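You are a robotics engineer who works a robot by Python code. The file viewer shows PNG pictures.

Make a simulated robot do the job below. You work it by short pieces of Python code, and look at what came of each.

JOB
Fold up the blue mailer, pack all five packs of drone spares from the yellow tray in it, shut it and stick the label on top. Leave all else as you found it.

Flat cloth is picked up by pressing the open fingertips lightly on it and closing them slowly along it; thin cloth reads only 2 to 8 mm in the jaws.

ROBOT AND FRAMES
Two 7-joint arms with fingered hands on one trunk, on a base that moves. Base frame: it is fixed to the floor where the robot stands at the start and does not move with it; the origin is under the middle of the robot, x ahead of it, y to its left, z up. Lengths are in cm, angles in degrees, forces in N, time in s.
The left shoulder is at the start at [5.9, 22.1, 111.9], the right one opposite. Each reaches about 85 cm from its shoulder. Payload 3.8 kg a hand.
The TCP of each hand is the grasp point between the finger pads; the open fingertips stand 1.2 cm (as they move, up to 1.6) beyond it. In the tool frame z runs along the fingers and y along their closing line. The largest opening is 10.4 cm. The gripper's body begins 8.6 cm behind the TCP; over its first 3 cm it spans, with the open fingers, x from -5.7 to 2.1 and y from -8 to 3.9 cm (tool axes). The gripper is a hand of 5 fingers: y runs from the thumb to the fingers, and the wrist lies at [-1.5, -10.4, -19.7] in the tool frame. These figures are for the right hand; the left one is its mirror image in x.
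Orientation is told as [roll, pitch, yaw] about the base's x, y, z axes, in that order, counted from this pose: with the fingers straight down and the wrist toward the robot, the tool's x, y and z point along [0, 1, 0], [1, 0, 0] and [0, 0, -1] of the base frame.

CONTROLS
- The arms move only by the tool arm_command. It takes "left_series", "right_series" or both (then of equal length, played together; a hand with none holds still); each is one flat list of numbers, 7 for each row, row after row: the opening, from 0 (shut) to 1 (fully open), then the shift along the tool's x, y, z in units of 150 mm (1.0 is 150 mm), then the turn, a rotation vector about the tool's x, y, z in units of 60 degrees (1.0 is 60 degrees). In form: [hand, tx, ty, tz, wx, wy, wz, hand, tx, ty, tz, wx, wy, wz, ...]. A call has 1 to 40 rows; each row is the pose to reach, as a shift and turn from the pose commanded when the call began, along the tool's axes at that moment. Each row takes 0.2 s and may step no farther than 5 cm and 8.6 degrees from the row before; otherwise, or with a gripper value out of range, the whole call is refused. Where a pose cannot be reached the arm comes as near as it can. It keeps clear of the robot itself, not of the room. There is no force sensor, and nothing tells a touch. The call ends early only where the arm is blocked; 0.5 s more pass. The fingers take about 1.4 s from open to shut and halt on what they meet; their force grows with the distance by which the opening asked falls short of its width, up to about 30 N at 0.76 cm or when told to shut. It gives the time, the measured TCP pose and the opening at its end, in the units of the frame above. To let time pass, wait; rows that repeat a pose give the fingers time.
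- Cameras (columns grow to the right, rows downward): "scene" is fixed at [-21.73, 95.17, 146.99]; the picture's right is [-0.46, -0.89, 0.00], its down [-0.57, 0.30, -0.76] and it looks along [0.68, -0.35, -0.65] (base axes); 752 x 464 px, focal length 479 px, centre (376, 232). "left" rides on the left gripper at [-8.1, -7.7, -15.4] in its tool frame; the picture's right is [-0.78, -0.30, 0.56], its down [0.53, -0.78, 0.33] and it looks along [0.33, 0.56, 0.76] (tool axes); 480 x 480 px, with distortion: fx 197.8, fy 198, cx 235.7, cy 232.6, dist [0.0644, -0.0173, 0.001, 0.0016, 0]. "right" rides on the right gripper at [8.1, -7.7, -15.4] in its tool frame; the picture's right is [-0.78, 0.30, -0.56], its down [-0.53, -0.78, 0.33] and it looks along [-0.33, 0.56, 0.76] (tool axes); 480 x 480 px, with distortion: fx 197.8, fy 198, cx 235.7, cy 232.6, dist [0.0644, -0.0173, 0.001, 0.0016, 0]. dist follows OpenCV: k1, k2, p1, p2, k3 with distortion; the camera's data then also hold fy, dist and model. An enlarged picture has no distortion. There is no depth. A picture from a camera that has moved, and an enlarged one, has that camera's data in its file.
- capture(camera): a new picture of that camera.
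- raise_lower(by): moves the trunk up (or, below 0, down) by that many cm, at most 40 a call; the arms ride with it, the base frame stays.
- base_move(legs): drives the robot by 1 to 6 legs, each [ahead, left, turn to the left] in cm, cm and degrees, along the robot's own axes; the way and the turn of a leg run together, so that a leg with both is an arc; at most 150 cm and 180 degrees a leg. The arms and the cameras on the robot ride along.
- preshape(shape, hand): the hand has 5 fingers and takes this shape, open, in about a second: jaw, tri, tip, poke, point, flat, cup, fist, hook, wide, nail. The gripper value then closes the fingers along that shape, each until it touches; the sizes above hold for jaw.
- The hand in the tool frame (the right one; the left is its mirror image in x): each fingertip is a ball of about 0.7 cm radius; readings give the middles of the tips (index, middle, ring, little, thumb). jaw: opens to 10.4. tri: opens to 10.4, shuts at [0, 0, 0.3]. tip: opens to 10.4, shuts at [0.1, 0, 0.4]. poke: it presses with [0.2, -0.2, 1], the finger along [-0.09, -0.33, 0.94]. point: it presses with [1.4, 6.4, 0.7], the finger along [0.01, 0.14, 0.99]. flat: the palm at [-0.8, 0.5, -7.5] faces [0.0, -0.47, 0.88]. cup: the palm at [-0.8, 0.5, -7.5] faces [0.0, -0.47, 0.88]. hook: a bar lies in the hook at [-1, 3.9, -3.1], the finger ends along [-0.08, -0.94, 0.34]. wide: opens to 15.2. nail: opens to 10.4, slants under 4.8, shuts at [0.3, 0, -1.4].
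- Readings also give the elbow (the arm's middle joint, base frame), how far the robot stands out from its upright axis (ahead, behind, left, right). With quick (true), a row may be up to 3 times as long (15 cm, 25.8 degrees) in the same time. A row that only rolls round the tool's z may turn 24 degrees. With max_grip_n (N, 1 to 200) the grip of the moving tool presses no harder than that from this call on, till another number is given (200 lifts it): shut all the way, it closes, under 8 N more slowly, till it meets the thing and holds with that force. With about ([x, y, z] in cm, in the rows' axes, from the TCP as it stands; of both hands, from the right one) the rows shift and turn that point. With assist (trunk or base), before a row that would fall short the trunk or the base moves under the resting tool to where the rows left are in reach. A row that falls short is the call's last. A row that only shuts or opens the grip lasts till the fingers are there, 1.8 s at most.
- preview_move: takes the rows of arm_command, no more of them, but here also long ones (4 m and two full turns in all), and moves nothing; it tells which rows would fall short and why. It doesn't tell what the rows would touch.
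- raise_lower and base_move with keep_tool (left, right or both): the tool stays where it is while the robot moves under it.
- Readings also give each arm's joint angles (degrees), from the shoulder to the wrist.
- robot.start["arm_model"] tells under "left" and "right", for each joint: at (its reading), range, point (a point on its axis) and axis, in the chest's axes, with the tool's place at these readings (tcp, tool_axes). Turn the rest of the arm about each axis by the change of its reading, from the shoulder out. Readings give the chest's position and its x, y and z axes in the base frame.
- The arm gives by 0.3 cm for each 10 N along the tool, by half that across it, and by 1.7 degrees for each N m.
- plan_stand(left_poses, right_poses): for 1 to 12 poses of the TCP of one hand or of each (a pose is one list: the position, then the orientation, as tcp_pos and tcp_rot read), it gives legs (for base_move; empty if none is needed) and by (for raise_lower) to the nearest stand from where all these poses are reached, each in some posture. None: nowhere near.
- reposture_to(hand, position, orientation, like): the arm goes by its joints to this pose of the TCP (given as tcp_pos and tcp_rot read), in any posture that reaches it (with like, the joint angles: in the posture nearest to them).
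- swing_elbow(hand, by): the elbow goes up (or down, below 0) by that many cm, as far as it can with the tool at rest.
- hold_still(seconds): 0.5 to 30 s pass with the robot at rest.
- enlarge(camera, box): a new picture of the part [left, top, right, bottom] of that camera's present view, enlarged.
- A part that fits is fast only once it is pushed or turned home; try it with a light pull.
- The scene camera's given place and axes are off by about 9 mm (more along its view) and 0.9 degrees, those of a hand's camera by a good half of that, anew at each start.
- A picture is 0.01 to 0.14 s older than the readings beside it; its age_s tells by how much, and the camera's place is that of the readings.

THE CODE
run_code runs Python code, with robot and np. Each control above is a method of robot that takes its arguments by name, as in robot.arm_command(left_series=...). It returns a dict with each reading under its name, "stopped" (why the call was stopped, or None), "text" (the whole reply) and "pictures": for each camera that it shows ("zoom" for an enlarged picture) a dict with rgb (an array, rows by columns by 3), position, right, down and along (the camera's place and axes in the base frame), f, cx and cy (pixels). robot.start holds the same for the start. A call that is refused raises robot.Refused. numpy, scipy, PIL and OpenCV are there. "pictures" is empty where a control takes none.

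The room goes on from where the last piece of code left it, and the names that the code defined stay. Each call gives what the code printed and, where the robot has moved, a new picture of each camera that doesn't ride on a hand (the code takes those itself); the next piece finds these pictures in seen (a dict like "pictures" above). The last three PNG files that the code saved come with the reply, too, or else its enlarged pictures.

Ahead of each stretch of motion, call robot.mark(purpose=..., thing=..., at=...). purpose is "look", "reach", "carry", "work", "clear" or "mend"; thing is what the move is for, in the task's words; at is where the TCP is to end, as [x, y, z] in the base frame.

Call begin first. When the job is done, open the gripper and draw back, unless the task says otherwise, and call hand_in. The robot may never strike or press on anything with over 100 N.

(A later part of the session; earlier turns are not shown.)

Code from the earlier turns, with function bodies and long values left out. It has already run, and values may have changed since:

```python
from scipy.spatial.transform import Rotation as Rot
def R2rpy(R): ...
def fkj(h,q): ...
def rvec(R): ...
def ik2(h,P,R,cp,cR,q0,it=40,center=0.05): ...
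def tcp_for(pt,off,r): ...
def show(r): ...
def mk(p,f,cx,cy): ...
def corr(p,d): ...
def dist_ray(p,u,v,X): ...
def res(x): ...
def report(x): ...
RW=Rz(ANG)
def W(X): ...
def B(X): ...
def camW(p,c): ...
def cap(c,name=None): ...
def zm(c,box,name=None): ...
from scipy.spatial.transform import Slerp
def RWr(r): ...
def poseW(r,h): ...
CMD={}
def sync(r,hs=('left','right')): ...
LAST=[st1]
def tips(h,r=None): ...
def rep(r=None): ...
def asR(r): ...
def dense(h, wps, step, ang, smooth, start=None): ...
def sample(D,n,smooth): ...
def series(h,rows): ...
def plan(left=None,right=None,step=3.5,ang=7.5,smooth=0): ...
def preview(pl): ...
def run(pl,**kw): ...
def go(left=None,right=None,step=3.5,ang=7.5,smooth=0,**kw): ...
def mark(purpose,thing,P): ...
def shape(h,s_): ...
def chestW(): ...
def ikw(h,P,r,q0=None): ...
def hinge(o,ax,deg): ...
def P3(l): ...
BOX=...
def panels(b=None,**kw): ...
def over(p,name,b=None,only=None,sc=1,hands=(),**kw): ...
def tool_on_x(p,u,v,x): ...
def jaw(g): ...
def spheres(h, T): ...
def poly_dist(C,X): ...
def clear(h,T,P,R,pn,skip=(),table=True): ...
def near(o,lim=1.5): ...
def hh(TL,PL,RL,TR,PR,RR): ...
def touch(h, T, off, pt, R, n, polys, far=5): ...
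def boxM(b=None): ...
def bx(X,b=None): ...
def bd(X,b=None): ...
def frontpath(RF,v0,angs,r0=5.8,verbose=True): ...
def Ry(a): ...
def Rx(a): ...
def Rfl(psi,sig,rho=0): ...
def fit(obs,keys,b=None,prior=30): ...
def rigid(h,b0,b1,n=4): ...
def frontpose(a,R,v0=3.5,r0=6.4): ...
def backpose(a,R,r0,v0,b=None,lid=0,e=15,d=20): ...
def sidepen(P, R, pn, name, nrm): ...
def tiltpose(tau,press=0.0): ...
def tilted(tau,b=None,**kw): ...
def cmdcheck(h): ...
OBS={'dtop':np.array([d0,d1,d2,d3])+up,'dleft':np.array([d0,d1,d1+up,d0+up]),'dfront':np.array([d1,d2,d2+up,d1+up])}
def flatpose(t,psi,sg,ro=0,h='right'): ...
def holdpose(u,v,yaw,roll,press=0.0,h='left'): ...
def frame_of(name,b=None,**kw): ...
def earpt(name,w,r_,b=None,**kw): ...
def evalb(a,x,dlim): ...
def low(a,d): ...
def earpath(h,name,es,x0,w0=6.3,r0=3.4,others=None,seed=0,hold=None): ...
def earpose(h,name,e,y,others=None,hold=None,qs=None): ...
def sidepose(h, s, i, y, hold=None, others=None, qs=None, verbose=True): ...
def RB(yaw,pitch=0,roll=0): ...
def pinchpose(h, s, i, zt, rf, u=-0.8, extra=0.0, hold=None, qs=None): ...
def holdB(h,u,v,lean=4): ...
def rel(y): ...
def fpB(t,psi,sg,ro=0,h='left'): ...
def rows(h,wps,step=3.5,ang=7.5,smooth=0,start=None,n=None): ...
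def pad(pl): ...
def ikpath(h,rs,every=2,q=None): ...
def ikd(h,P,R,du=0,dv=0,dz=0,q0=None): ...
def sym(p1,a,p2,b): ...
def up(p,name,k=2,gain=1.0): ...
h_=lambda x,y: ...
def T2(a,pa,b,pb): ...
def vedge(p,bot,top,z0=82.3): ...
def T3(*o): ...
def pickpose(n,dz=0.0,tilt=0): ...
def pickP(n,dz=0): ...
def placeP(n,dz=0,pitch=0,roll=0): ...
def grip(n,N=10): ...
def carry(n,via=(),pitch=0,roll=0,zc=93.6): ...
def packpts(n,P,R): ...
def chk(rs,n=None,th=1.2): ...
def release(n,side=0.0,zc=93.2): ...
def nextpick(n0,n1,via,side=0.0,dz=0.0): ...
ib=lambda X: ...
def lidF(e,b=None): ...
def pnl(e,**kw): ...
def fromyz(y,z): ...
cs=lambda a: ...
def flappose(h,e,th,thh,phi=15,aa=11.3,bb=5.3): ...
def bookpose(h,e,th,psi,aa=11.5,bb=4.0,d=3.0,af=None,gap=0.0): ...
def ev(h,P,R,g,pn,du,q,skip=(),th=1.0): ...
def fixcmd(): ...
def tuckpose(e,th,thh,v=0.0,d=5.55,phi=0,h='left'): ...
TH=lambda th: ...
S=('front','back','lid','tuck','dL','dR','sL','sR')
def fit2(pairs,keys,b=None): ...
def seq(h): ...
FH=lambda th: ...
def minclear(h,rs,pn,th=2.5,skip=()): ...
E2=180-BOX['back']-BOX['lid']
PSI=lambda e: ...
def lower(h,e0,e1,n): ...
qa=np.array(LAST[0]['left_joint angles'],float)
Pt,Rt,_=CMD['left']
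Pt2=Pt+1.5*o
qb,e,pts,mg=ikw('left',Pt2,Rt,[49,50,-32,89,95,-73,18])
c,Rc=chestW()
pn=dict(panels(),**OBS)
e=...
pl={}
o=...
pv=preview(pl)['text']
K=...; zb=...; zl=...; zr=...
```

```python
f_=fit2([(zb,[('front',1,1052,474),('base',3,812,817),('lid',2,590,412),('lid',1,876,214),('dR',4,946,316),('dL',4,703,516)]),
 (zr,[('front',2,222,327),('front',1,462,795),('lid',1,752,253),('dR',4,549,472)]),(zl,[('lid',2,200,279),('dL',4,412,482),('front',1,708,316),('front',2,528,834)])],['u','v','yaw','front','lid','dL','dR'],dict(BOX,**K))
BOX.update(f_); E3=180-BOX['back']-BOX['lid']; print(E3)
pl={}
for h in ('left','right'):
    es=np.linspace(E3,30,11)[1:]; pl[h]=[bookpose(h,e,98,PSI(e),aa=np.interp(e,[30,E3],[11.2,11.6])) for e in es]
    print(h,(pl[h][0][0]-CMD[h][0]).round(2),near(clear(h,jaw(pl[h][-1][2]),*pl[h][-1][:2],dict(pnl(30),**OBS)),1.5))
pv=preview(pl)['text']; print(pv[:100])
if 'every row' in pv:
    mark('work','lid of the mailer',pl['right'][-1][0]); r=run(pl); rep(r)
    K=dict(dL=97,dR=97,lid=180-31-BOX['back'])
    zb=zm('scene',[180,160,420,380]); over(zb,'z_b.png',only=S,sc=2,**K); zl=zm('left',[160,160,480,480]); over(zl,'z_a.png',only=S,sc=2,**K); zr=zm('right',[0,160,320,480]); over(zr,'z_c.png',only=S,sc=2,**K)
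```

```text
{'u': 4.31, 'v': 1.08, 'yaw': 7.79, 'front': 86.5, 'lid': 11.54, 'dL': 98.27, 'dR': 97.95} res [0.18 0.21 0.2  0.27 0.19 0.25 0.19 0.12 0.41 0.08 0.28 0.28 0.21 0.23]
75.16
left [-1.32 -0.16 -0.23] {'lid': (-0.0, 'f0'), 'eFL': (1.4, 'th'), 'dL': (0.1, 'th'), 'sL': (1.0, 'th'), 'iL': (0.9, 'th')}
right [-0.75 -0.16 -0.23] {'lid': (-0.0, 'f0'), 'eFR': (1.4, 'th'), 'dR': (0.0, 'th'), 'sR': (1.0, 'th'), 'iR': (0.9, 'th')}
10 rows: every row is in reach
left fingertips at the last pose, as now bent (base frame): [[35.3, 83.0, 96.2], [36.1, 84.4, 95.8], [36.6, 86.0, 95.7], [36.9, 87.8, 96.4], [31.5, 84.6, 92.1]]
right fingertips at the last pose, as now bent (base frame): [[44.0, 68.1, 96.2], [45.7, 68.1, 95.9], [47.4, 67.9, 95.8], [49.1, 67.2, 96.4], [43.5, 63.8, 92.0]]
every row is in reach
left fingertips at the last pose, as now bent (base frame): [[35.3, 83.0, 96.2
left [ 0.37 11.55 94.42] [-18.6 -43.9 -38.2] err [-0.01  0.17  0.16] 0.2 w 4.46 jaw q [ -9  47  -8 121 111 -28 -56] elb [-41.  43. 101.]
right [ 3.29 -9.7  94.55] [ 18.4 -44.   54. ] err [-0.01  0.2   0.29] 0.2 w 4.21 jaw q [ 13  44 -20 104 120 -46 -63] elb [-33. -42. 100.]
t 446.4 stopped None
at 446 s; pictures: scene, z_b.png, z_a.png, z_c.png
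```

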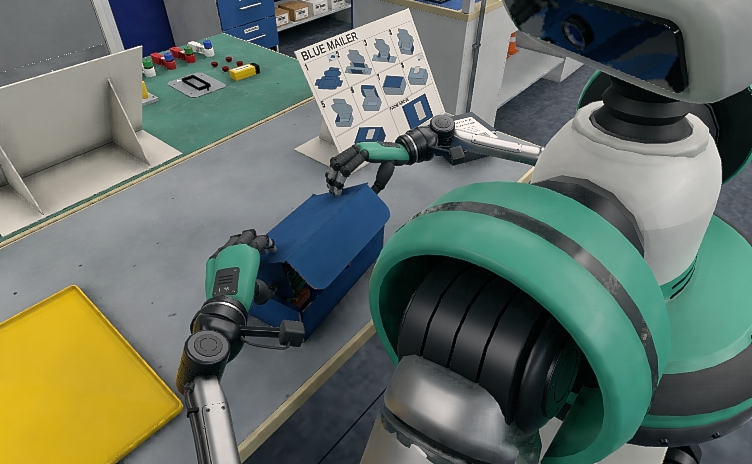

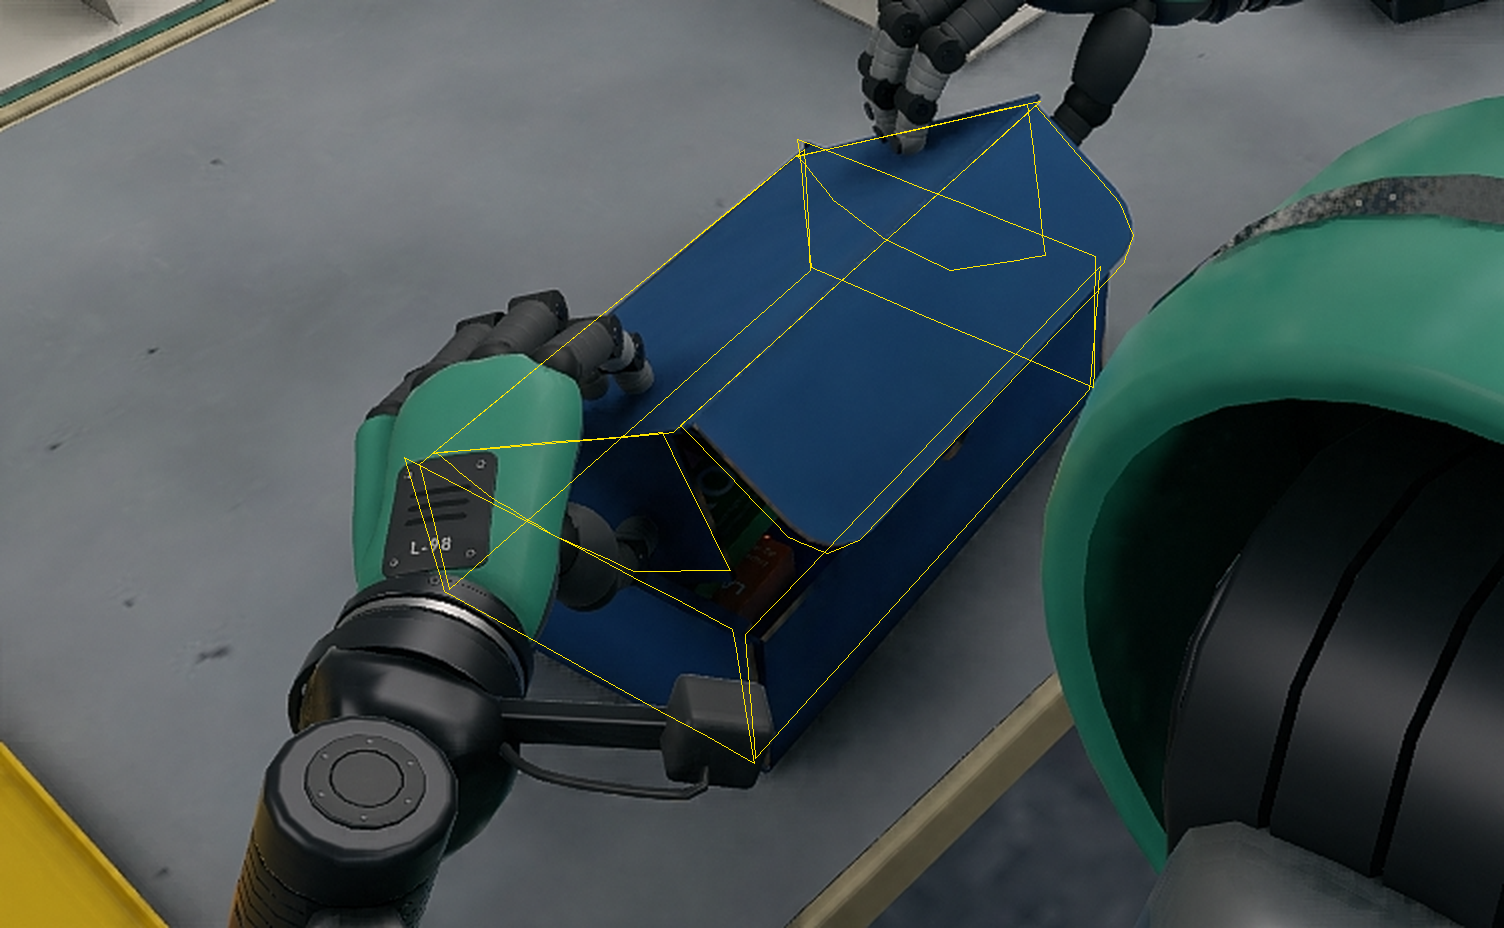

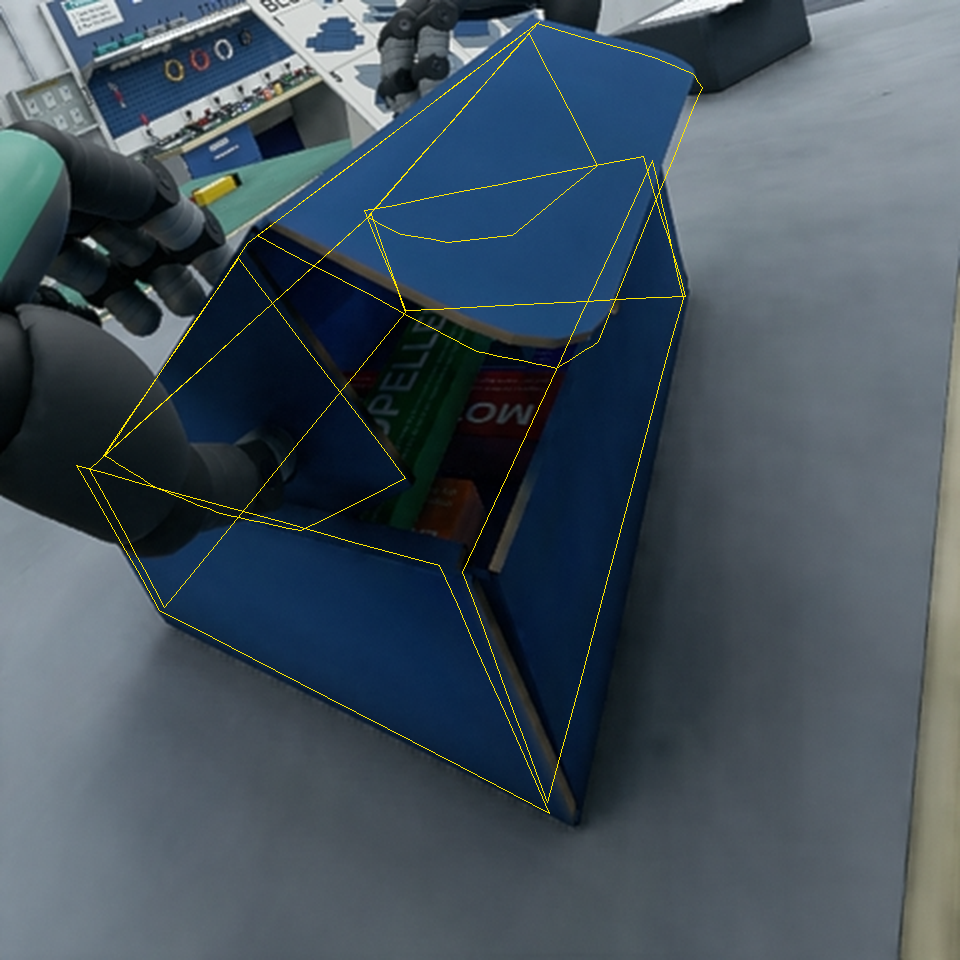

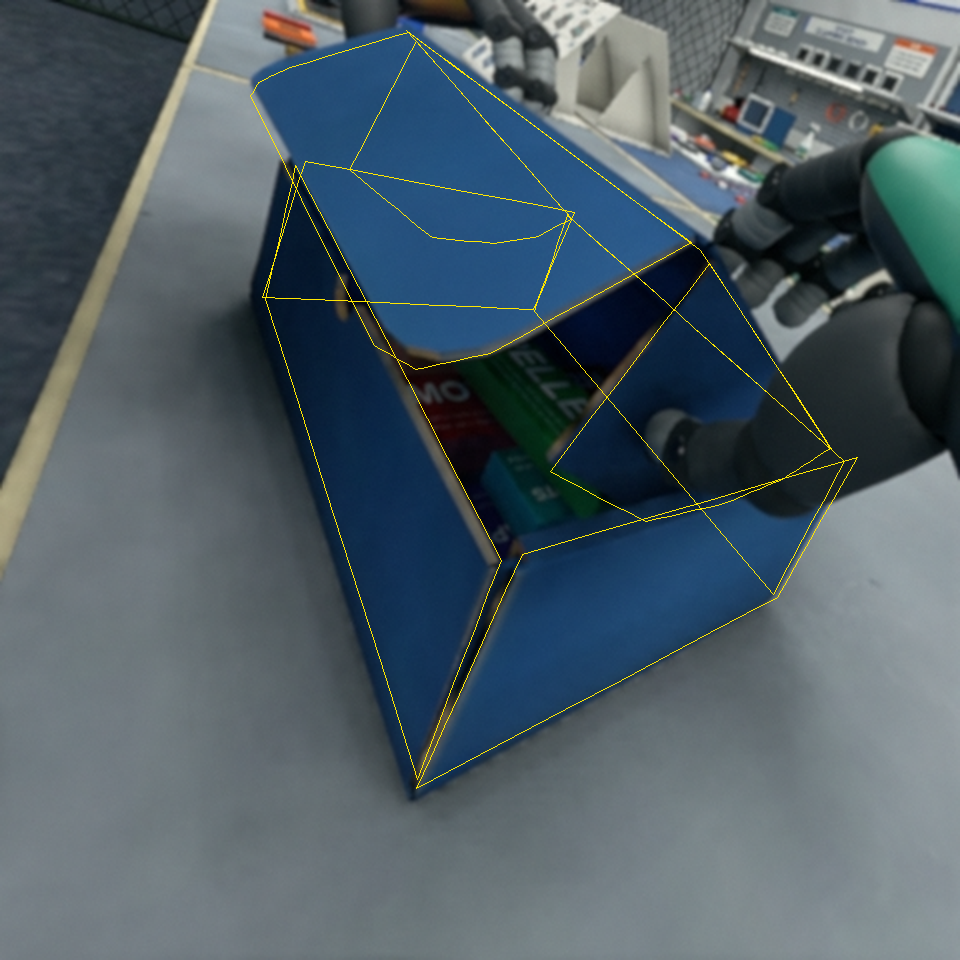

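```python
f_=fit2([(zb,[('front',2,762,641),('base',3,768,771),('lid',2,680,433),('lid',1,1038,97)]),
 (zr,[('front',1,496,565),('base',0,412,799),('base',3,252,298),('lid',2,403,22),('lid',1,708,240)]),(zl,[('lid',2,250,230),('front',2,497,574),('base',3,580,825),('base',0,689,287),('base',2,165,622),('dL',4,414,480)])],['u','v','yaw','front','lid','back','dL'],dict(BOX,**K))
BOX.update(f_,dR=97); E4=180-BOX['back']-BOX['lid']; print(E4)
def backstop(pitch,dl,g,v,z,gap=0.0):
    R=RB(-90+dl,pitch); C,r_,lb=spheres('left',jaw(g)); Cb=(C@R.T)@boxM()[0]+[0,v,z]
    wall=8.33+np.clip(Cb[:,2],0,7.75)*np.cos(np.radians(BOX['back'])); dz=np.maximum(Cb[:,2]-7.9,0); dv=np.maximum(np.abs(Cb[:,1])-12.7,0); lat=np.hypot(dz,dv)
    need=np.where(lat<r_,wall+np.sqrt(np.maximum(r_**2-lat**2,0))-Cb[:,0],-99); i=need.argmax(); u=need[i]
    info=[(str(l),round(float(u-need[lb==l].max()),2),Cb[lb==l][need[lb==l].argmax()].round(1)[1:].tolist()) for l in ('th','f0')]
    return bx([u+gap,v,z]),R,info
for pitch,dl in ((30,0),(30,-8),(20,-8),(30,-14),(40,-10)):
    P_,R_,info=backstop(pitch,dl,0.55,1.0,4.3); q,e,pts,mg=ikw('left',P_,R_); print(pitch,dl,P_.round(1),info,near(clear('left',jaw(.55),P_,R_,panels()),2),round(e,1),int(mg),q.round(0))
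```

```text
{'u': 3.83, 'v': 1.1, 'yaw': 8.9, 'front': 86.55, 'lid': 56.33, 'back': 91.61, 'dL': 94.48} res [0.   0.12 0.1  0.1  0.05 0.14 0.11 0.09 0.06 0.08 0.08 0.08 0.44 0.14 0.01]
32.06
30 0 [13.6  3.6 86.5] [('th', 0.82, [2.9, 7.8]), ('f0', 0.0, [-5.1, 7.5])] {'base': (1.8, 'f0'), 'back': (-0.0, 'f0'), 'lid': (0.0, 'f0'), 'table': (1.6, 'f1')} 0.0 29 [ 75.   7. -75.  50.  72. -81. -40.]
30 -8 [14.5  3.8 86.5] [('th', 1.87, [2.5, 8.4]), ('f0', 0.0, [-4.9, 7.5])] {'back': (-0.0, 'f0'), 'lid': (0.0, 'f0'), 'table': (1.6, 'f1')} 0.0 27 [ 76.   5. -75.  46.  73. -82. -51.]
20 -8 [14.3  3.8 86.5] [('th', 1.7, [3.1, 8.1]), ('f0', 0.0, [-4.3, 7.4])] {'back': (-0.0, 'f0'), 'lid': (0.1, 'f0')} 0.0 34 [ 72.  11. -70.  53.  77. -78. -53.]
30 -14 [15.1  3.9 86.5] [('th', 2.63, [2.4, 8.4]), ('f0', 0.0, [-4.7, 7.5])] {'back': (-0.0, 'f0'), 'lid': (0.0, 'f0'), 'table': (1.6, 'f1')} 0.0 26 [ 76.   3. -75.  42.  73. -82. -58.]
40 -10 [14.9  3.8 86.5] [('th', 2.35, [2.3, 8.0]), ('f0', 0.0, [-6.0, 8.3])] {'base': (1.9, 'f0'), 'back': (0.0, 'f0'), 'lid': (0.1, 'f0'), 'table': (1.2, 'f1')} 0.0 17 [ 78.  -5. -78.  32.  67. -85. -54.]
at 446 s; pictures: none, as the robot has not moved
```

```python
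for pitch,dl,g in ((-30,0,.55),(-30,6,.55),(-20,0,.55),(-40,0,.55),(-40,-8,.5),(-45,-14,.5)):
    P_,R_,info=backstop(pitch,dl,g,0.5,4.3); q,e,pts,mg=ikw('left',P_,R_); print(pitch,dl,P_.round(1),info,near(clear('left',jaw(g),P_,R_,panels()),2.5),round(e,1),int(mg),q.round(0))
def tuckpush(e,t,d=4.0,af=11.7,v=0.0,gap=0.0):
    H,a,ni,vv=lidF(e); c,s=cs(t); T=H+16.2*a+d*(c*a+s*ni)+(0.85+gap)*(s*a-c*ni); I=H+af*a-0.8*ni
    L=np.linalg.norm(I-T); g=(L-1.5)/10.35; y=(I-T)/L; R=fromyz(y,np.cross(vv,y)); 
    if R[2,2]>0: R=fromyz(y,-np.cross(vv,y))
    R=R@Rx(-np.degrees(0.1/L)); return T+v*vv-R@jaw(g)[4],R,g
for e,t in ((32,69),(32,90),(32,106),(19,106)):
    P_,R_,g=tuckpush(e,t); q,er,pts,mg=ikw('right',P_,R_); Pb,Rb_,_=backstop(-30,0,.55,0.5,4.3)
    print(e,t,P_.round(1),R2rpy(R_).round(0),round(g,2),near(clear('right',jaw(g),P_,R_,pnl(e,tuck=t)),1.2),round(er,1),int(mg),q.round(0),hh(jaw(.55),Pb,Rb_,jaw(g),P_,R_))
```

```text
-30 0 [13.4  3.1 86.5] [('th', 0.0, [5.9, 7.8]), ('f0', 0.12, [-1.9, 8.2])] {'base': (1.8, 'th'), 'back': (0.0, 'th'), 'lid': (0.0, 'th'), 'dL': (1.7, 'cam'), 'sL': (2.2, 'ring'), 'iL': (2.4, 'ring'), 'table': (1.6, 'th')} 0.0 42 [ 43.  20. -32.  64.  98. -66. -78.]
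-30 6 [14.   3.2 86.5] [('th', 0.0, [5.8, 7.8]), ('f0', 0.94, [-2.0, 8.2])] {'base': (2.0, 'th'), 'back': (0.0, 'th'), 'lid': (0.0, 'th'), 'dL': (0.6, 'cam'), 'sL': (2.0, 'ring'), 'iL': (2.2, 'ring'), 'table': (1.6, 'th')} 0.0 44 [ 40.  21. -32.  69.  96. -60. -73.]
-20 0 [13.4  3.1 86.5] [('th', 0.1, [4.9, 7.5]), ('f0', 0.0, [-2.6, 7.7])] {'base': (2.3, 'th'), 'back': (-0.0, 'f0'), 'lid': (0.0, 'f0'), 'dL': (1.7, 'cam'), 'table': (2.2, 'th')} 0.0 45 [ 48.  23. -41.  67.  93. -64. -68.]
-40 0 [13.6  3.1 86.5] [('th', 0.0, [7.1, 7.8]), ('f0', 0.35, [-1.6, 7.8])] {'base': (1.5, 'th'), 'back': (0.0, 'th'), 'lid': (0.0, 'th'), 'eBL': (1.3, 'ring'), 'dL': (1.6, 'palm'), 'sL': (0.8, 'ring'), 'iL': (1.4, 'ring'), 'table': (1.1, 'th')} 0.0 38 [ 40.  15. -23.  57. 102. -71. -88.]
-40 -8 [13.5  3.1 86.5] [('th', 0.84, [7.0, 7.8]), ('f0', 0.0, [-1.4, 7.7])] {'base': (1.9, 'th'), 'back': (-0.0, 'f0'), 'lid': (0.0, 'f0'), 'sL': (2.1, 'ring'), 'iL': (2.4, 'palm'), 'table': (1.3, 'th')} 0.0 35 [ 48.  12. -25.  44. 104. -80. -95.]
-45 -14 [13.7  3.1 86.5] [('th', 1.48, [2.7, 1.7]), ('f0', 0.0, [-1.9, 6.4])] {'base': (2.0, 'th'), 'back': (-0.0, 'f0'), 'lid': (0.1, 'f0'), 'table': (1.1, 'th')} 0.3 8 [  63.    4.  -21.   11.  102.  -91. -112.]
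32 69 [-1.5  0.3 97.1] [ 0. -1.  9.] 0.62 {'lid': (-0.0, 'f1'), 'tuck': (-0.1, 'th')} 0.0 13 [  53.   26.  -62.  126.   25. -101.   63.] (8.7, 'f0', 'f0')
32 90 [-1.1  0.3 96.5] [ -0. -11.   9.] 0.55 {'lid': (-0.0, 'f1'), 'tuck': (-0.1, 'th')} 0.0 13 [ 24.  12. -46. 130.  -8. -97.  38.] (8.7, 'f0', 'f0')
32 106 [-0.7  0.4 96.2] [ -0. -18.   9.] 0.48 {'lid': (0.0, 'f1'), 'tuck': (-0.1, 'th')} 0.0 12 [ 12.   7. -43. 132. -20. -86.  31.] (8.7, 'f0', 'f0')
19 106 [-1.8  0.2 93.2] [  0. -31.   9.] 0.48 {'front': (0.5, 'th'), 'lid': (0.0, 'f1'), 'tuck': (-0.1, 'th')} 0.0 11 [ -9.   6. -41. 132. -38. -58.  31.] (9.8, 'f0', 'f0')
at 446 s; pictures: none, as the robot has not moved
```

```python
BOX.update(dL=91,dR=91); H,a,ni,vv=lidF(E4); Rb,tb=boxM()
Pb,Rbk,info=backstop(-25,0,0.55,0.0,4.3,gap=0.35); print(info)
P,R,g=CMD['left']; sl=Slerp([0,1],Rot.from_matrix([R,Rbk]))
rl=rows('left',[(P+2.2*vv+[0.5,0,1.2],sl(0.05).as_matrix(),0.55,1.3),(bx([1.5,13.5,14.0]),sl(0.35).as_matrix(),0.55,2.6),(bx([11,8,12.5]),sl(0.85).as_matrix(),0.55,3),(bx([11.6,1.0,7.5]),Rbk,0.55,3),(Pb,Rbk,0.55,1.5)])
P,R,g=CMD['right']; I0=P+R@jaw(g)[0]; I0l=np.array([(I0-H)@a,(I0-H)@vv,-(I0-H)@ni]); print('index',I0l.round(2))
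Pe,Re,ge=tuckpush(E4,68,gap=0.9); I1=Pe+Re@jaw(ge)[0]; sl=Slerp([0,1],Rot.from_matrix([R,Re])); n=len(rl); rr=[]
for i in range(1,n+1):
    t=i/n; R_=sl(t).as_matrix(); g_=np.interp(t,[0,0.25,0.7,1],[g,0.8,0.92,ge]); I=I0+(I1-I0)*np.interp(t,[0,0.15,1],[0,0,1]); P_=I-R_@jaw(g_)[0]
    dmin=min([-(P_+R_@jaw(g_)[k]-H)@ni for k in range(4)]); P_=P_-ni*(0.8-dmin); rr.append((P_,R_,g_))
pl={'left':rl,'right':rr}; pn=dict(pnl(E4),**OBS)
print(n,minclear('left',rl[1:],pn),minclear('right',rr[1:],pn),min(hh(jaw(a_[2]),a_[0],a_[1],jaw(b_[2]),b_[0],b_[1])[0] for a_,b_ in zip(rl,rr)))
print([clear('right',jaw(g_),P_,R_,pn)['tuck'] for P_,R_,g_ in rr]); print([min(clear('left',jaw(g_),P_,R_,pn).items(),key=lambda x:x[1][0]) for P_,R_,g_ in rl])
print(preview(pl)['text'][:200])
```

```text
[('th', 0.0, [5.1, 8.2]), ('f0', 0.03, [-2.8, 8.0])]
index [11.1  -8.73  0.4 ]
13 {'lid': (0.4, 'th', 11), 'dL': (1.3, 'cam', 11), 'sL': (2.0, 'th', 4), 'iL': (2.1, 'th', 4), 'back': (0.4, 'th', 11), 'base': (2.2, 'th', 11), 'table': (1.9, 'th', 11)} {'lid': (0.0, 'f0', 0), 'eFR': (0.8, 'th', 1), 'dR': (0.6, 'th', 1), 'sR': (0.4, 'th', 1), 'iR': (0.6, 'th', 1), 'front': (1.1, 'th', 2), 'tuck': (-1.0, 'th', 4)} 8.7
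[(3.1, 'f0'), (2.8, 'f0'), (2.1, 'th'), (0.8, 'th'), (-0.5, 'th'), (-1.0, 'th'), (-0.9, 'th'), (-0.8, 'th'), (-0.1, 'th'), (0.4, 'th'), (0.7, 'th'), (0.9, 'th'), (0.9, 'th')]
[('lid', (0.7, 'f0')), ('lid', (1.6, 'f0')), ('lid', (2.5, 'f0')), ('lid', (2.8, 'th')), ('lid', (1.6, 'th')), ('lid', (1.4, 'th')), ('sL', (2.1, 'th')), ('back', (2.5, 'th')), ('back', (2.2, 'th')), ('back', (2.3, 'th')), ('back', (1.9, 'f0')), ('back', (1.2, 'th')), ('back', (0.4, 'th'))]
13 rows: every row is in reach
left fingertips at the last pose, as now bent (base frame): [[50.1, 78.7, 87.5], [51.5, 79.6, 87.5], [52.8, 80.6, 87.8], [54.0, 81.6, 89.0], [47.8, 83.6, 85.0]]
right fingertips at the last pose, as now bent (base frame): [[37.6, 75.2, 97.0], [38.7, 73.8, 97.0], [39.7, 72.4, 97.4], [40.7, 71.3, 98.6], [33.1, 71.6, 97.5]]
every row is in reach
left fingertips at the last pose, as now bent (base frame): [[50.1, 78.7, 87.5], [51.5, 79.6, 87.5], [52.8, 80.6, 87.8], [54.0, 81.6, 89.0], [47.8, 83.6, 85.0]]
right fingertips
at 446 s; pictures: scene
```

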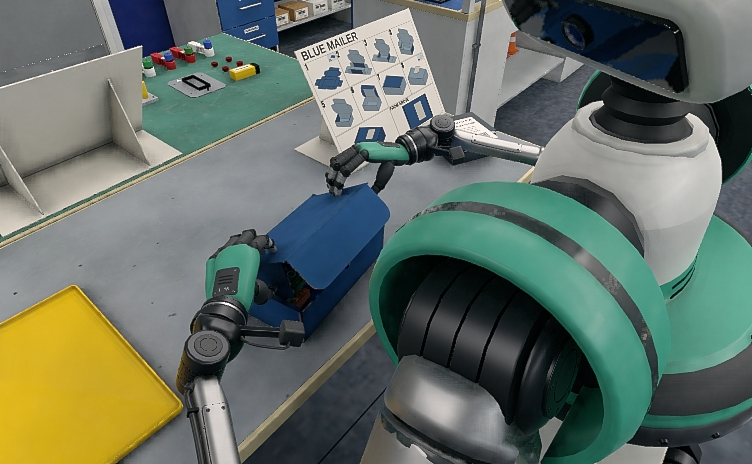

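```python
Rm_=RWr([5,-4,52]); sl=Slerp([0,0.45,1],Rot.from_matrix([R,Rm_,Re])); rr=[]
I1=I1+0.2*ni; Pe=Pe+0.2*ni
for i in range(1,n+1):
    t=i/n; R_=sl(t).as_matrix(); g_=np.interp(t,[0,0.25,0.6,1],[g,0.72,0.85,ge]); I=I0+(I1-I0)*np.interp(t,[0,0.45,1],[0,0.05,1]); P_=I-R_@jaw(g_)[0]
    dmin=min([-(P_+R_@jaw(g_)[k]-H)@ni for k in range(4)]); P_=P_-ni*(0.55-dmin); rr.append((P_,R_,g_))
pl={'left':rl,'right':rr}; tk=[clear('right',jaw(g_),P_,R_,pn)['tuck'][0] for P_,R_,g_ in rr]
print(tk,minclear('right',rr[1:],pn)); print(np.round([np.degrees(np.linalg.norm(rvec(b[1]@a_[1].T))) for a_,b in zip([CMD['right']]+rr,rr)],1))
pv=preview(pl)['text']; print(pv[:100])
if 'every row' in pv and min(tk)>0.45:
    mark('reach','tuck flap of the mailer',rr[-1][0]); r=run(pl); rep(r)
    zb=zm('scene',[180,160,420,380]); over(zb,'z_b.png',only=S,sc=2); zl=zm('left',[80,60,440,420]); over(zl,'z_a.png',only=S,sc=2); zr=zm('right',[0,60,360,420]); over(zr,'z_c.png',only=S,sc=2)
```

```text
[3.1, 3.1, 3.1, 2.9, 2.8, 2.5, 0.9, -0.3, 0.1, 0.4, 0.7, 0.8, 0.8] {'lid': (-0.2, 'f0', 0), 'eFR': (2.0, 'th', 0), 'dR': (1.2, 'f2', 0), 'sR': (1.5, 'th', 0), 'iR': (1.8, 'th', 0), 'tuck': (-0.3, 'th', 6)}
[7.2 7.2 7.2 7.2 7.2 6.6 6.2 6.2 6.2 6.2 6.2 6.2 6.2]
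13 rows: every row is in reach
left fingertips at the last pose, as now bent (base frame): [[50.1, 78.7, 87.5], [51.5, 79.6, 87.5], [52.8, 80.6, 87.8], [54.0, 81.6, 89.0], [47.8, 83.6, 85.0]]
right fingertips at the last pose, as now bent (base frame): [[37.5, 75.2, 96.8], [38.6, 73.7, 96.8], [39.6, 72.3, 97.2], [40.6, 71.2, 98.4], [33.0, 71.5, 97.3]]
every row is in reach
left fingertips at the last pose, as now bent (base frame): [[50.1, 78.7, 87.5
at 446 s; pictures: scene
```

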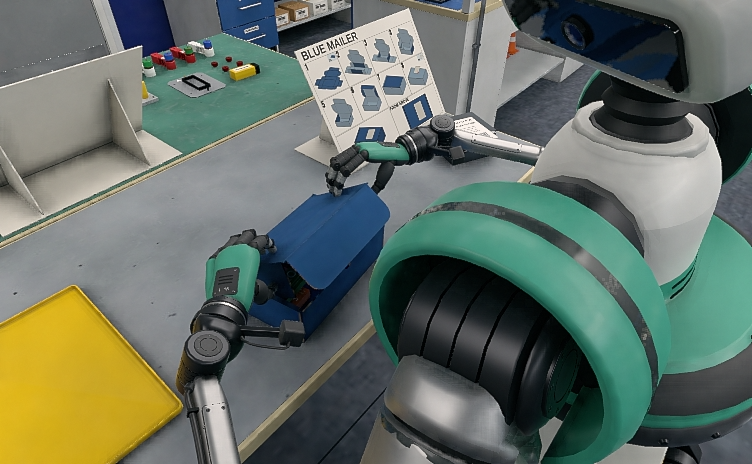

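```python
Rm_=RWr([3,0,47]); sl=Slerp([0,0.5,1],Rot.from_matrix([R,Rm_,Re])); rr=[]
for i in range(1,n+1):
    t=i/n; R_=sl(t).as_matrix(); g_=np.interp(t,[0,0.25,0.5,0.7,1],[g,0.72,1.0,1.0,ge]); I=I0+(I1-I0)*np.interp(t,[0,0.5,1],[0,0.05,1])+a*np.interp(t,[0,0.5,1],[0,0.7,0]); P_=I-R_@jaw(g_)[0]
    dmin=min([-(P_+R_@jaw(g_)[k]-H)@ni for k in range(4)]); P_=P_-ni*(0.55-dmin); rr.append((P_,R_,g_))
pl={'left':rl,'right':rr}; tk=[clear('right',jaw(g_),P_,R_,pn)['tuck'][0] for P_,R_,g_ in rr]
print(tk,minclear('right',rr[1:],pn)); print(np.round([np.degrees(np.linalg.norm(rvec(b[1]@a_[1].T))) for a_,b in zip([CMD['right']]+rr,rr)],1))
pv=preview(pl)['text']; print(pv[:100])
if 'every row' in pv and min(tk)>0.45:
    mark('reach','tuck flap of the mailer',rr[-1][0]); r=run(pl); rep(r)
    zb=zm('scene',[180,160,420,380]); over(zb,'z_b.png',only=S,sc=2); zl=zm('left',[80,60,440,420]); over(zl,'z_a.png',only=S,sc=2); zr=zm('right',[0,60,360,420]); over(zr,'z_c.png',only=S,sc=2)
```

```text
[3.1, 3.0, 2.9, 2.9, 2.8, 2.6, 2.4, 1.8, 1.9, 1.9, 1.6, 1.3, 0.8] {'lid': (-0.2, 'f0', 0), 'eFR': (2.1, 'th', 0), 'dR': (1.1, 'f2', 0), 'sR': (1.6, 'th', 0), 'iR': (1.9, 'th', 0), 'tuck': (0.8, 'th', 11)}
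[7.3 7.3 7.3 7.3 7.3 7.3 5.6 5.9 5.9 5.9 5.9 5.9 5.9]
13 rows: every row is in reach
left fingertips at the last pose, as now bent (base frame): [[50.1, 78.7, 87.5], [51.5, 79.6, 87.5], [52.8, 80.6, 87.8], [54.0, 81.6, 89.0], [47.8, 83.6, 85.0]]
right fingertips at the last pose, as now bent (base frame): [[37.5, 75.2, 96.8], [38.6, 73.7, 96.8], [39.6, 72.3, 97.2], [40.6, 71.2, 98.4], [33.0, 71.5, 97.3]]
every row is in reach
left fingertips at the last pose, as now bent (base frame): [[50.1, 78.7, 87.5
left [13.95  2.8  86.6 ] [  0.  -25.1 -80.7] err [0.15 0.14 0.1 ] 0.4 w 5.62 jaw q [ 47  22 -39  64  97 -64 -74] elb [-19.  31. 101.]
right [-1.93  0.24 97.59] [0.1 4.5 8.9] err [-0.1   0.02  0.26] 0.1 w 7.44 jaw q [  55   24  -60  123   31 -104   62] elb [-17. -32. 104.]
t 449.6 stopped None
at 450 s; pictures: scene, z_b.png, z_a.png, z_c.png
```

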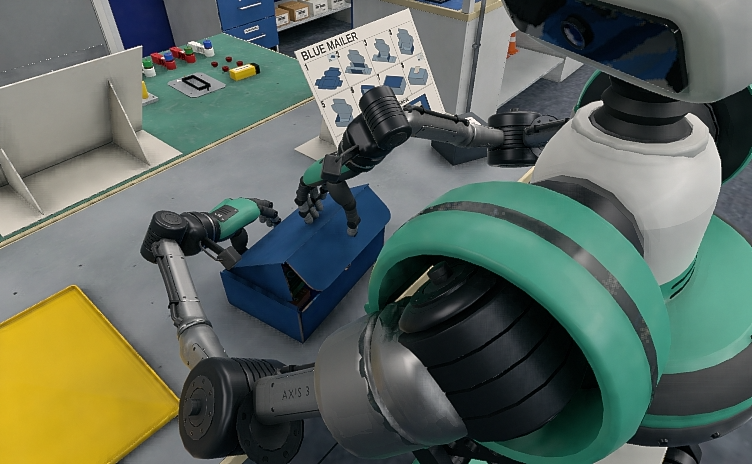

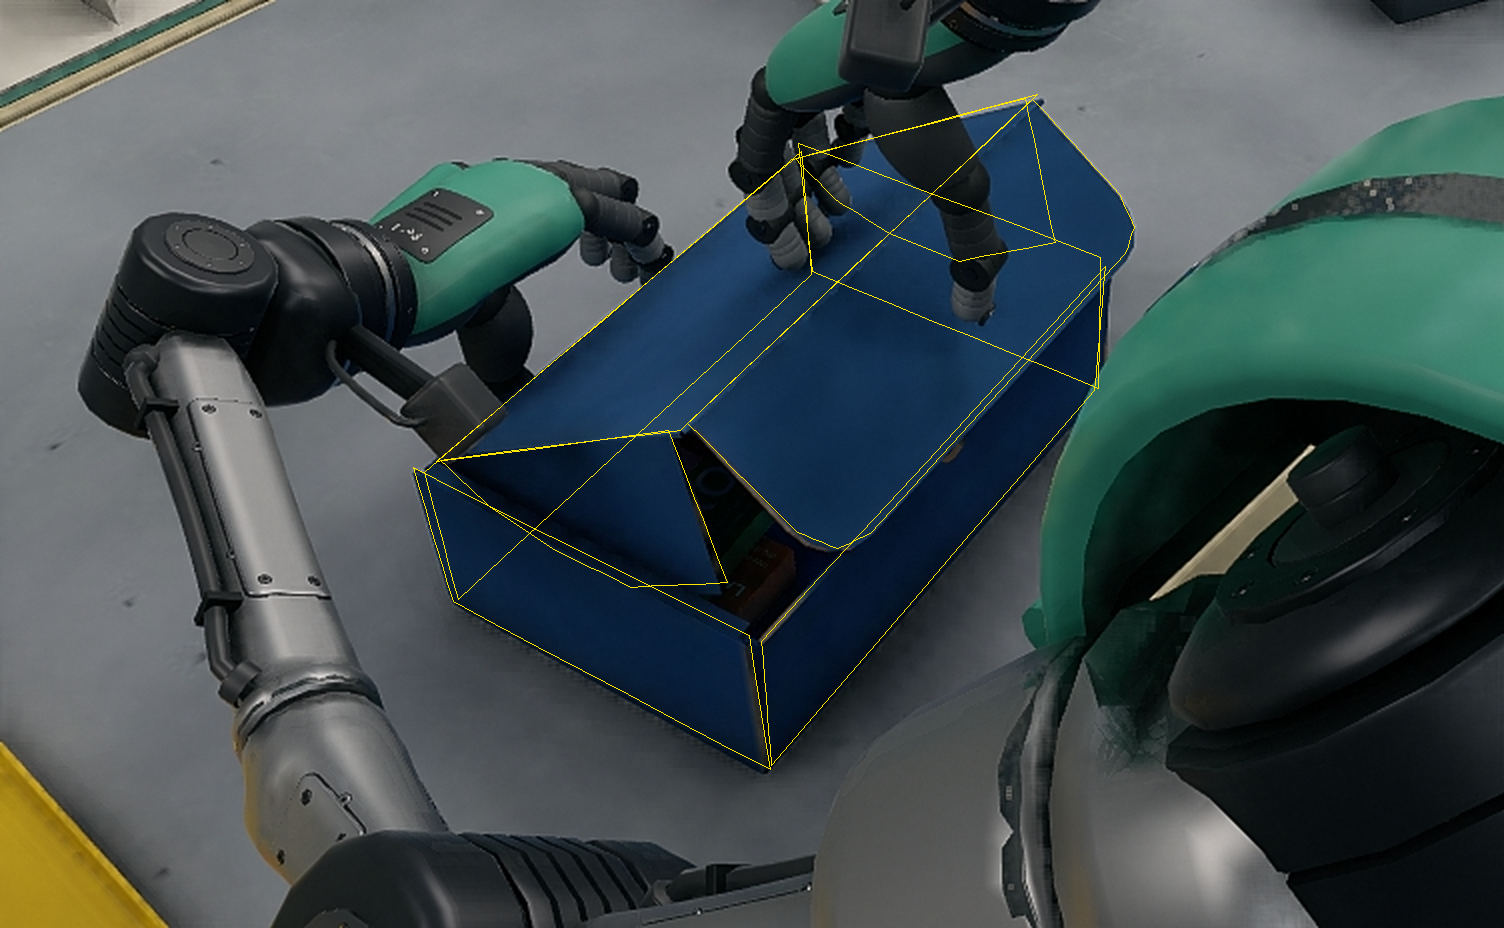

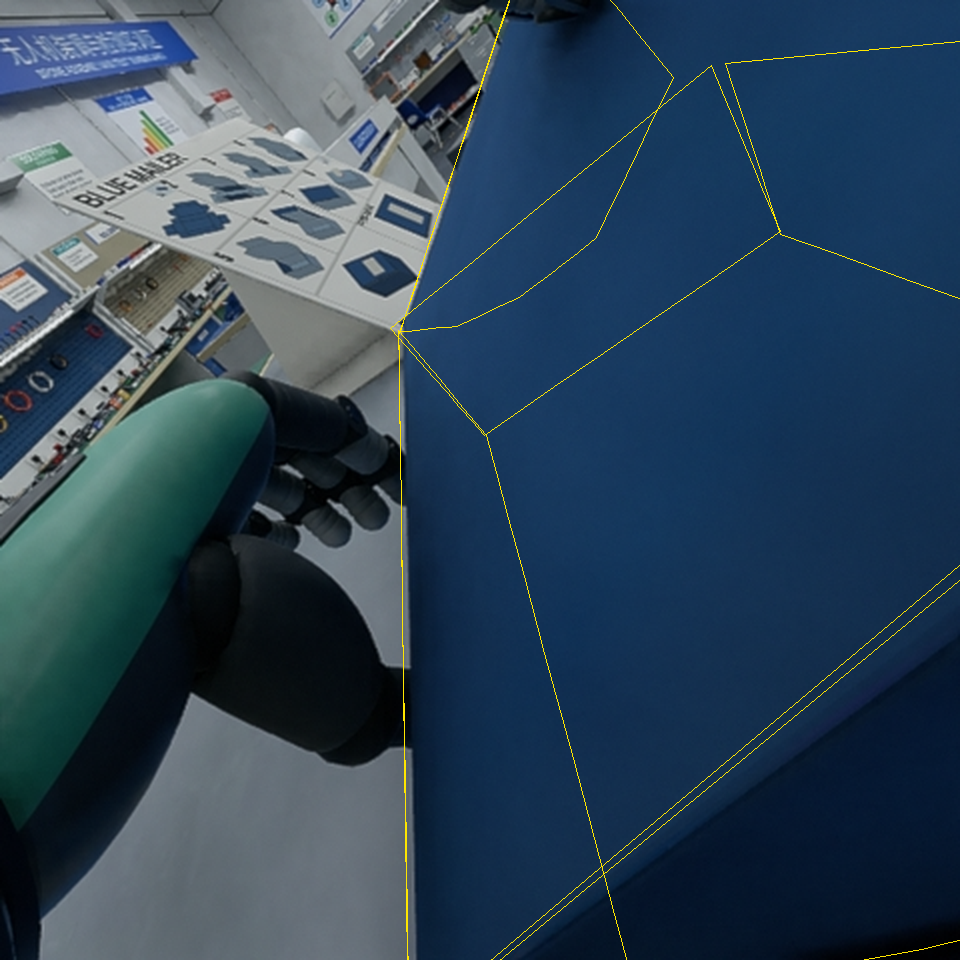

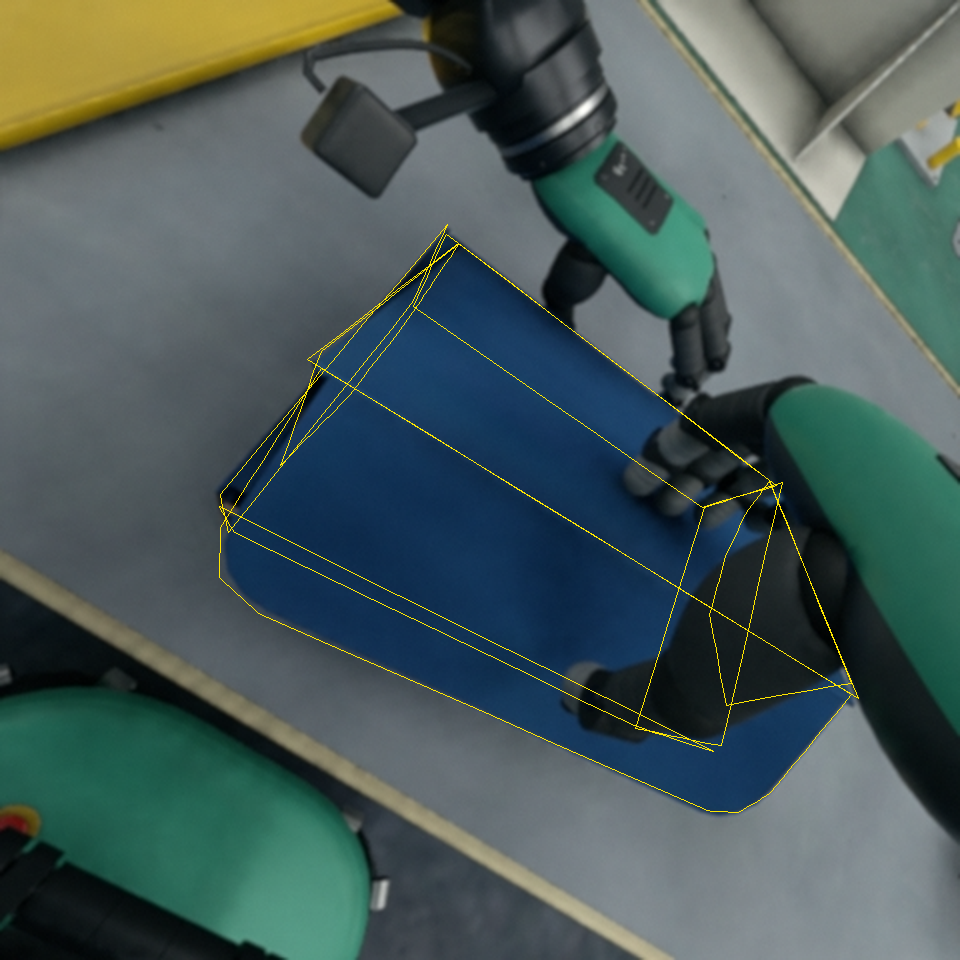

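```python
Rb,tb=boxM(); ub=Rb[:,0]
P,R,g=CMD['left']; rl=[(P-0.4*ub,R,g),(P-0.75*ub,R,g)]
rr=[tuckpush(32,70,gap=0.3)]+[tuckpush(32,t) for t in (74,82,90,97,103,108)]
pl=pad({'left':rl,'right':rr}); pv=preview(pl)['text']; print(pv[:60])
if 'every row' in pv:
    mark('work','tuck flap of the mailer',rr[-1][0]); r=run(pl); rep(r); print(r['right_fingertips'],r['left_fingertips'])
    zb=zm('scene',[210,190,400,360]); over(zb,'z_b.png',only=S,sc=2,tuck=105); zr=zm('right',[0,60,360,420]); over(zr,'z_c.png',only=S,sc=2,tuck=105)
```

```text
7 rows: every row is in reach
left fingertips at the last pose, as now bent (base frame): [[49.8, 77.8, 87.8], [51.2, 78.7, 87.8], [52.5, 79.7, 88.1], [53.7, 80.8, 89.3], [46.8, 83.8, 84.7]]
right fingertips at the last pose, as now bent (base frame): [[39.8, 76.6, 97.4], [40.6, 75.0, 97.3], [41.5, 73.5, 97.7], [42.1, 72.1, 99.0], [32.5, 71.3, 94.4]]
every row is in reach
left fingertips at the last pose, as n
left [13.16  2.61 86.68] [  0.  -25.1 -80.7] err [0.1  0.07 0.18] 0.4 w 5.62 jaw q [ 46  23 -40  67  98 -62 -72] elb [-19.  31. 102.]
right [-0.86  0.49 96.36] [  0.3 -19.2   9. ] err [-0.22  0.09  0.21] 0.4 w 5.01 jaw q [ 51  32 -72 132   2 -92  70] elb [-19. -35. 103.]
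t 451.4 stopped None
[[0.6, 2.72, 0.35], [-1.14, 3.17, 0.26], [-2.78, 2.72, 0.0], [-4.09, 2.89, -1.18], [0.03, -3.62, 0.28]] [[-0.61, 3.61, 0.36], [1.15, 3.57, 0.43], [2.63, 3.61, -0.01], [4.31, 3.73, -1.21], [0.01, -3.76, 0.26]]
at 451 s; pictures: scene, z_b.png, z_c.png
```

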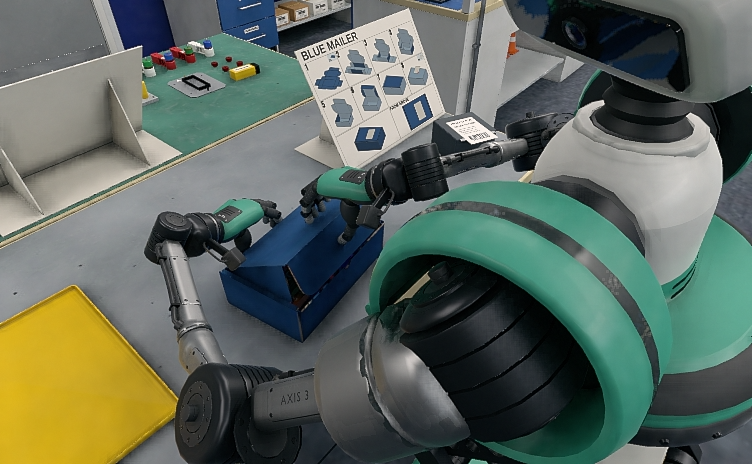

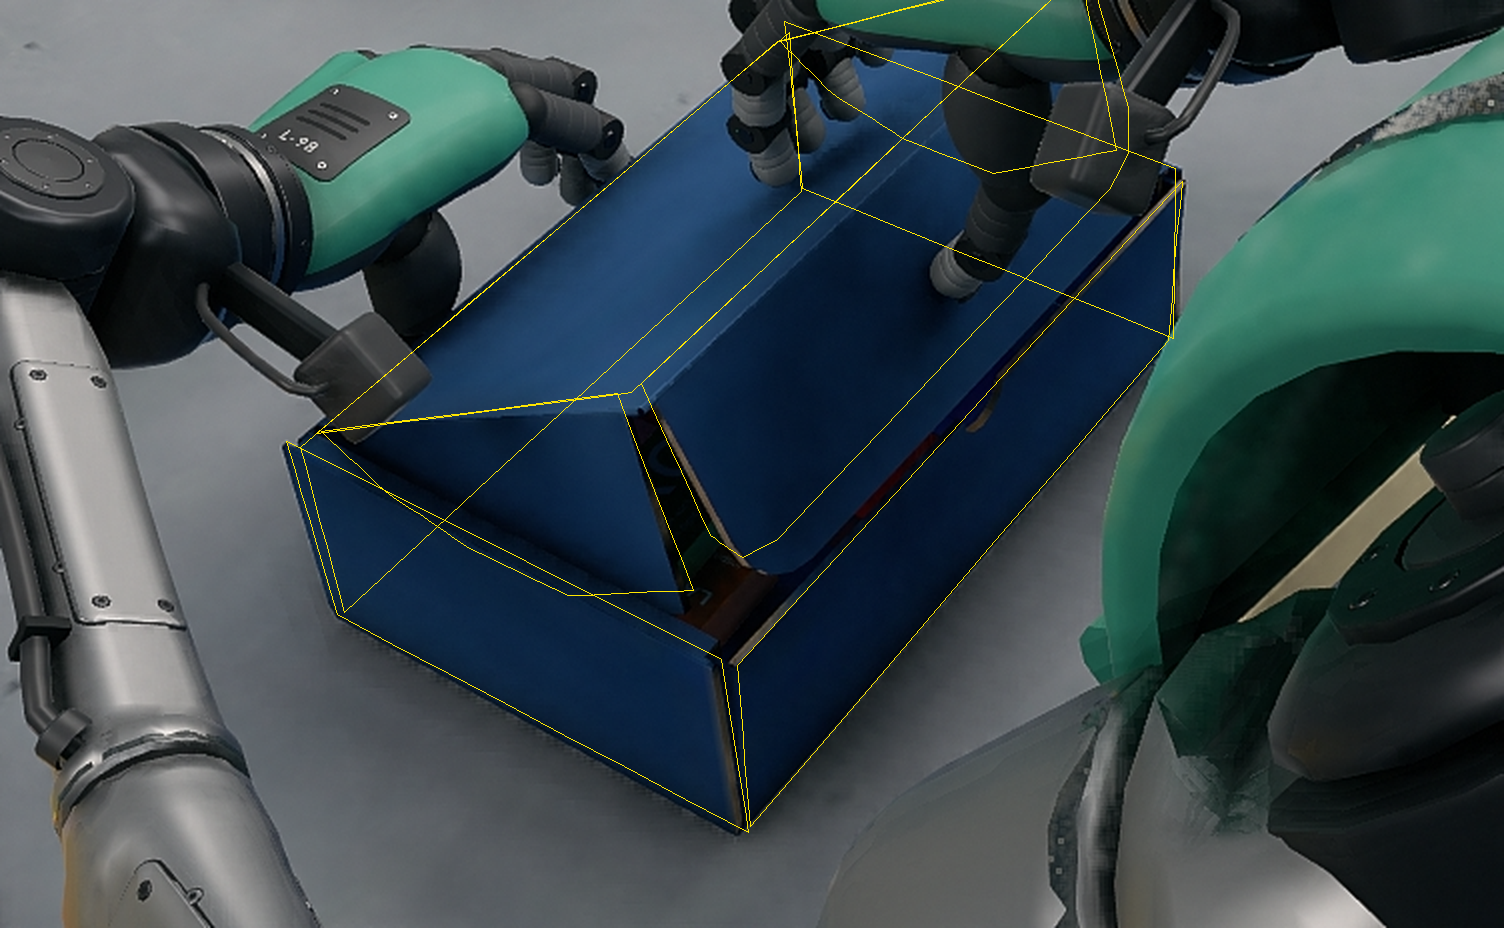

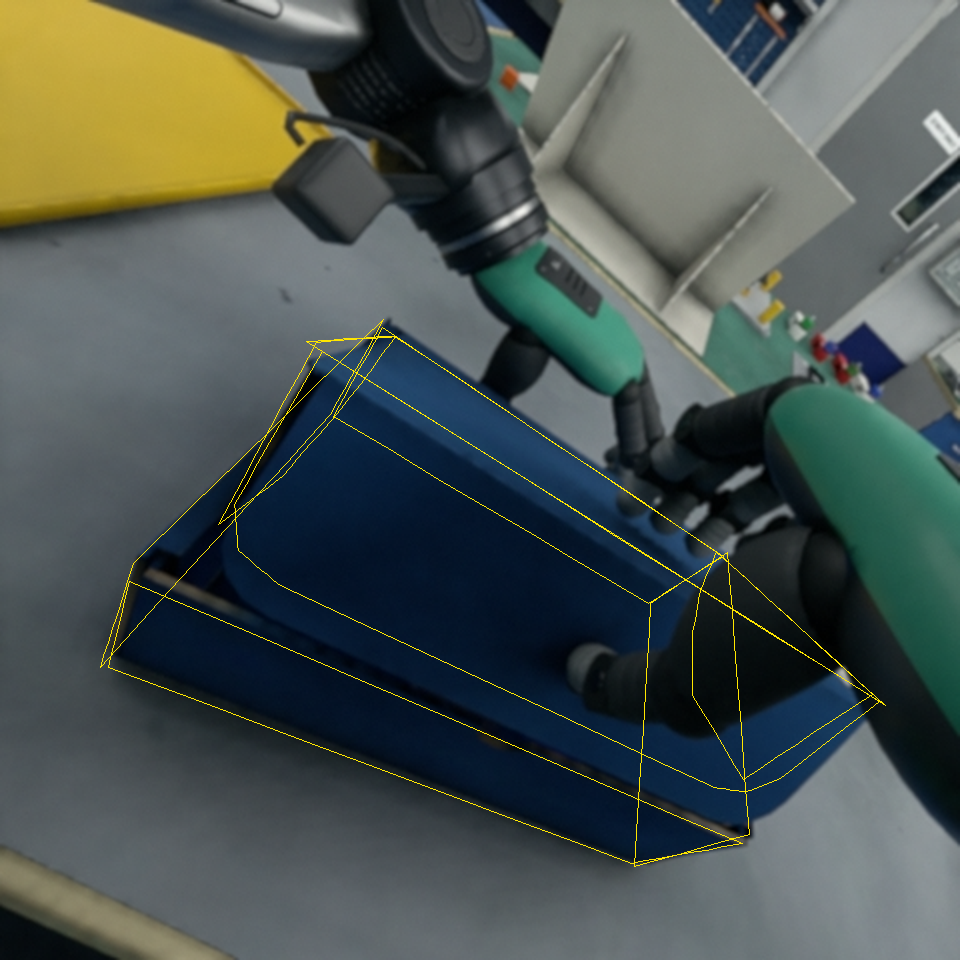

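```python
z1=zm('scene',[270,255,345,330]); up(z1,'z_a.png',2,1.8); z2=zm('right',[30,240,190,400]); up(z2,'z_c.png',2,1.8)
```

```text
at 451 s; pictures: z_a.png, z_c.png
```

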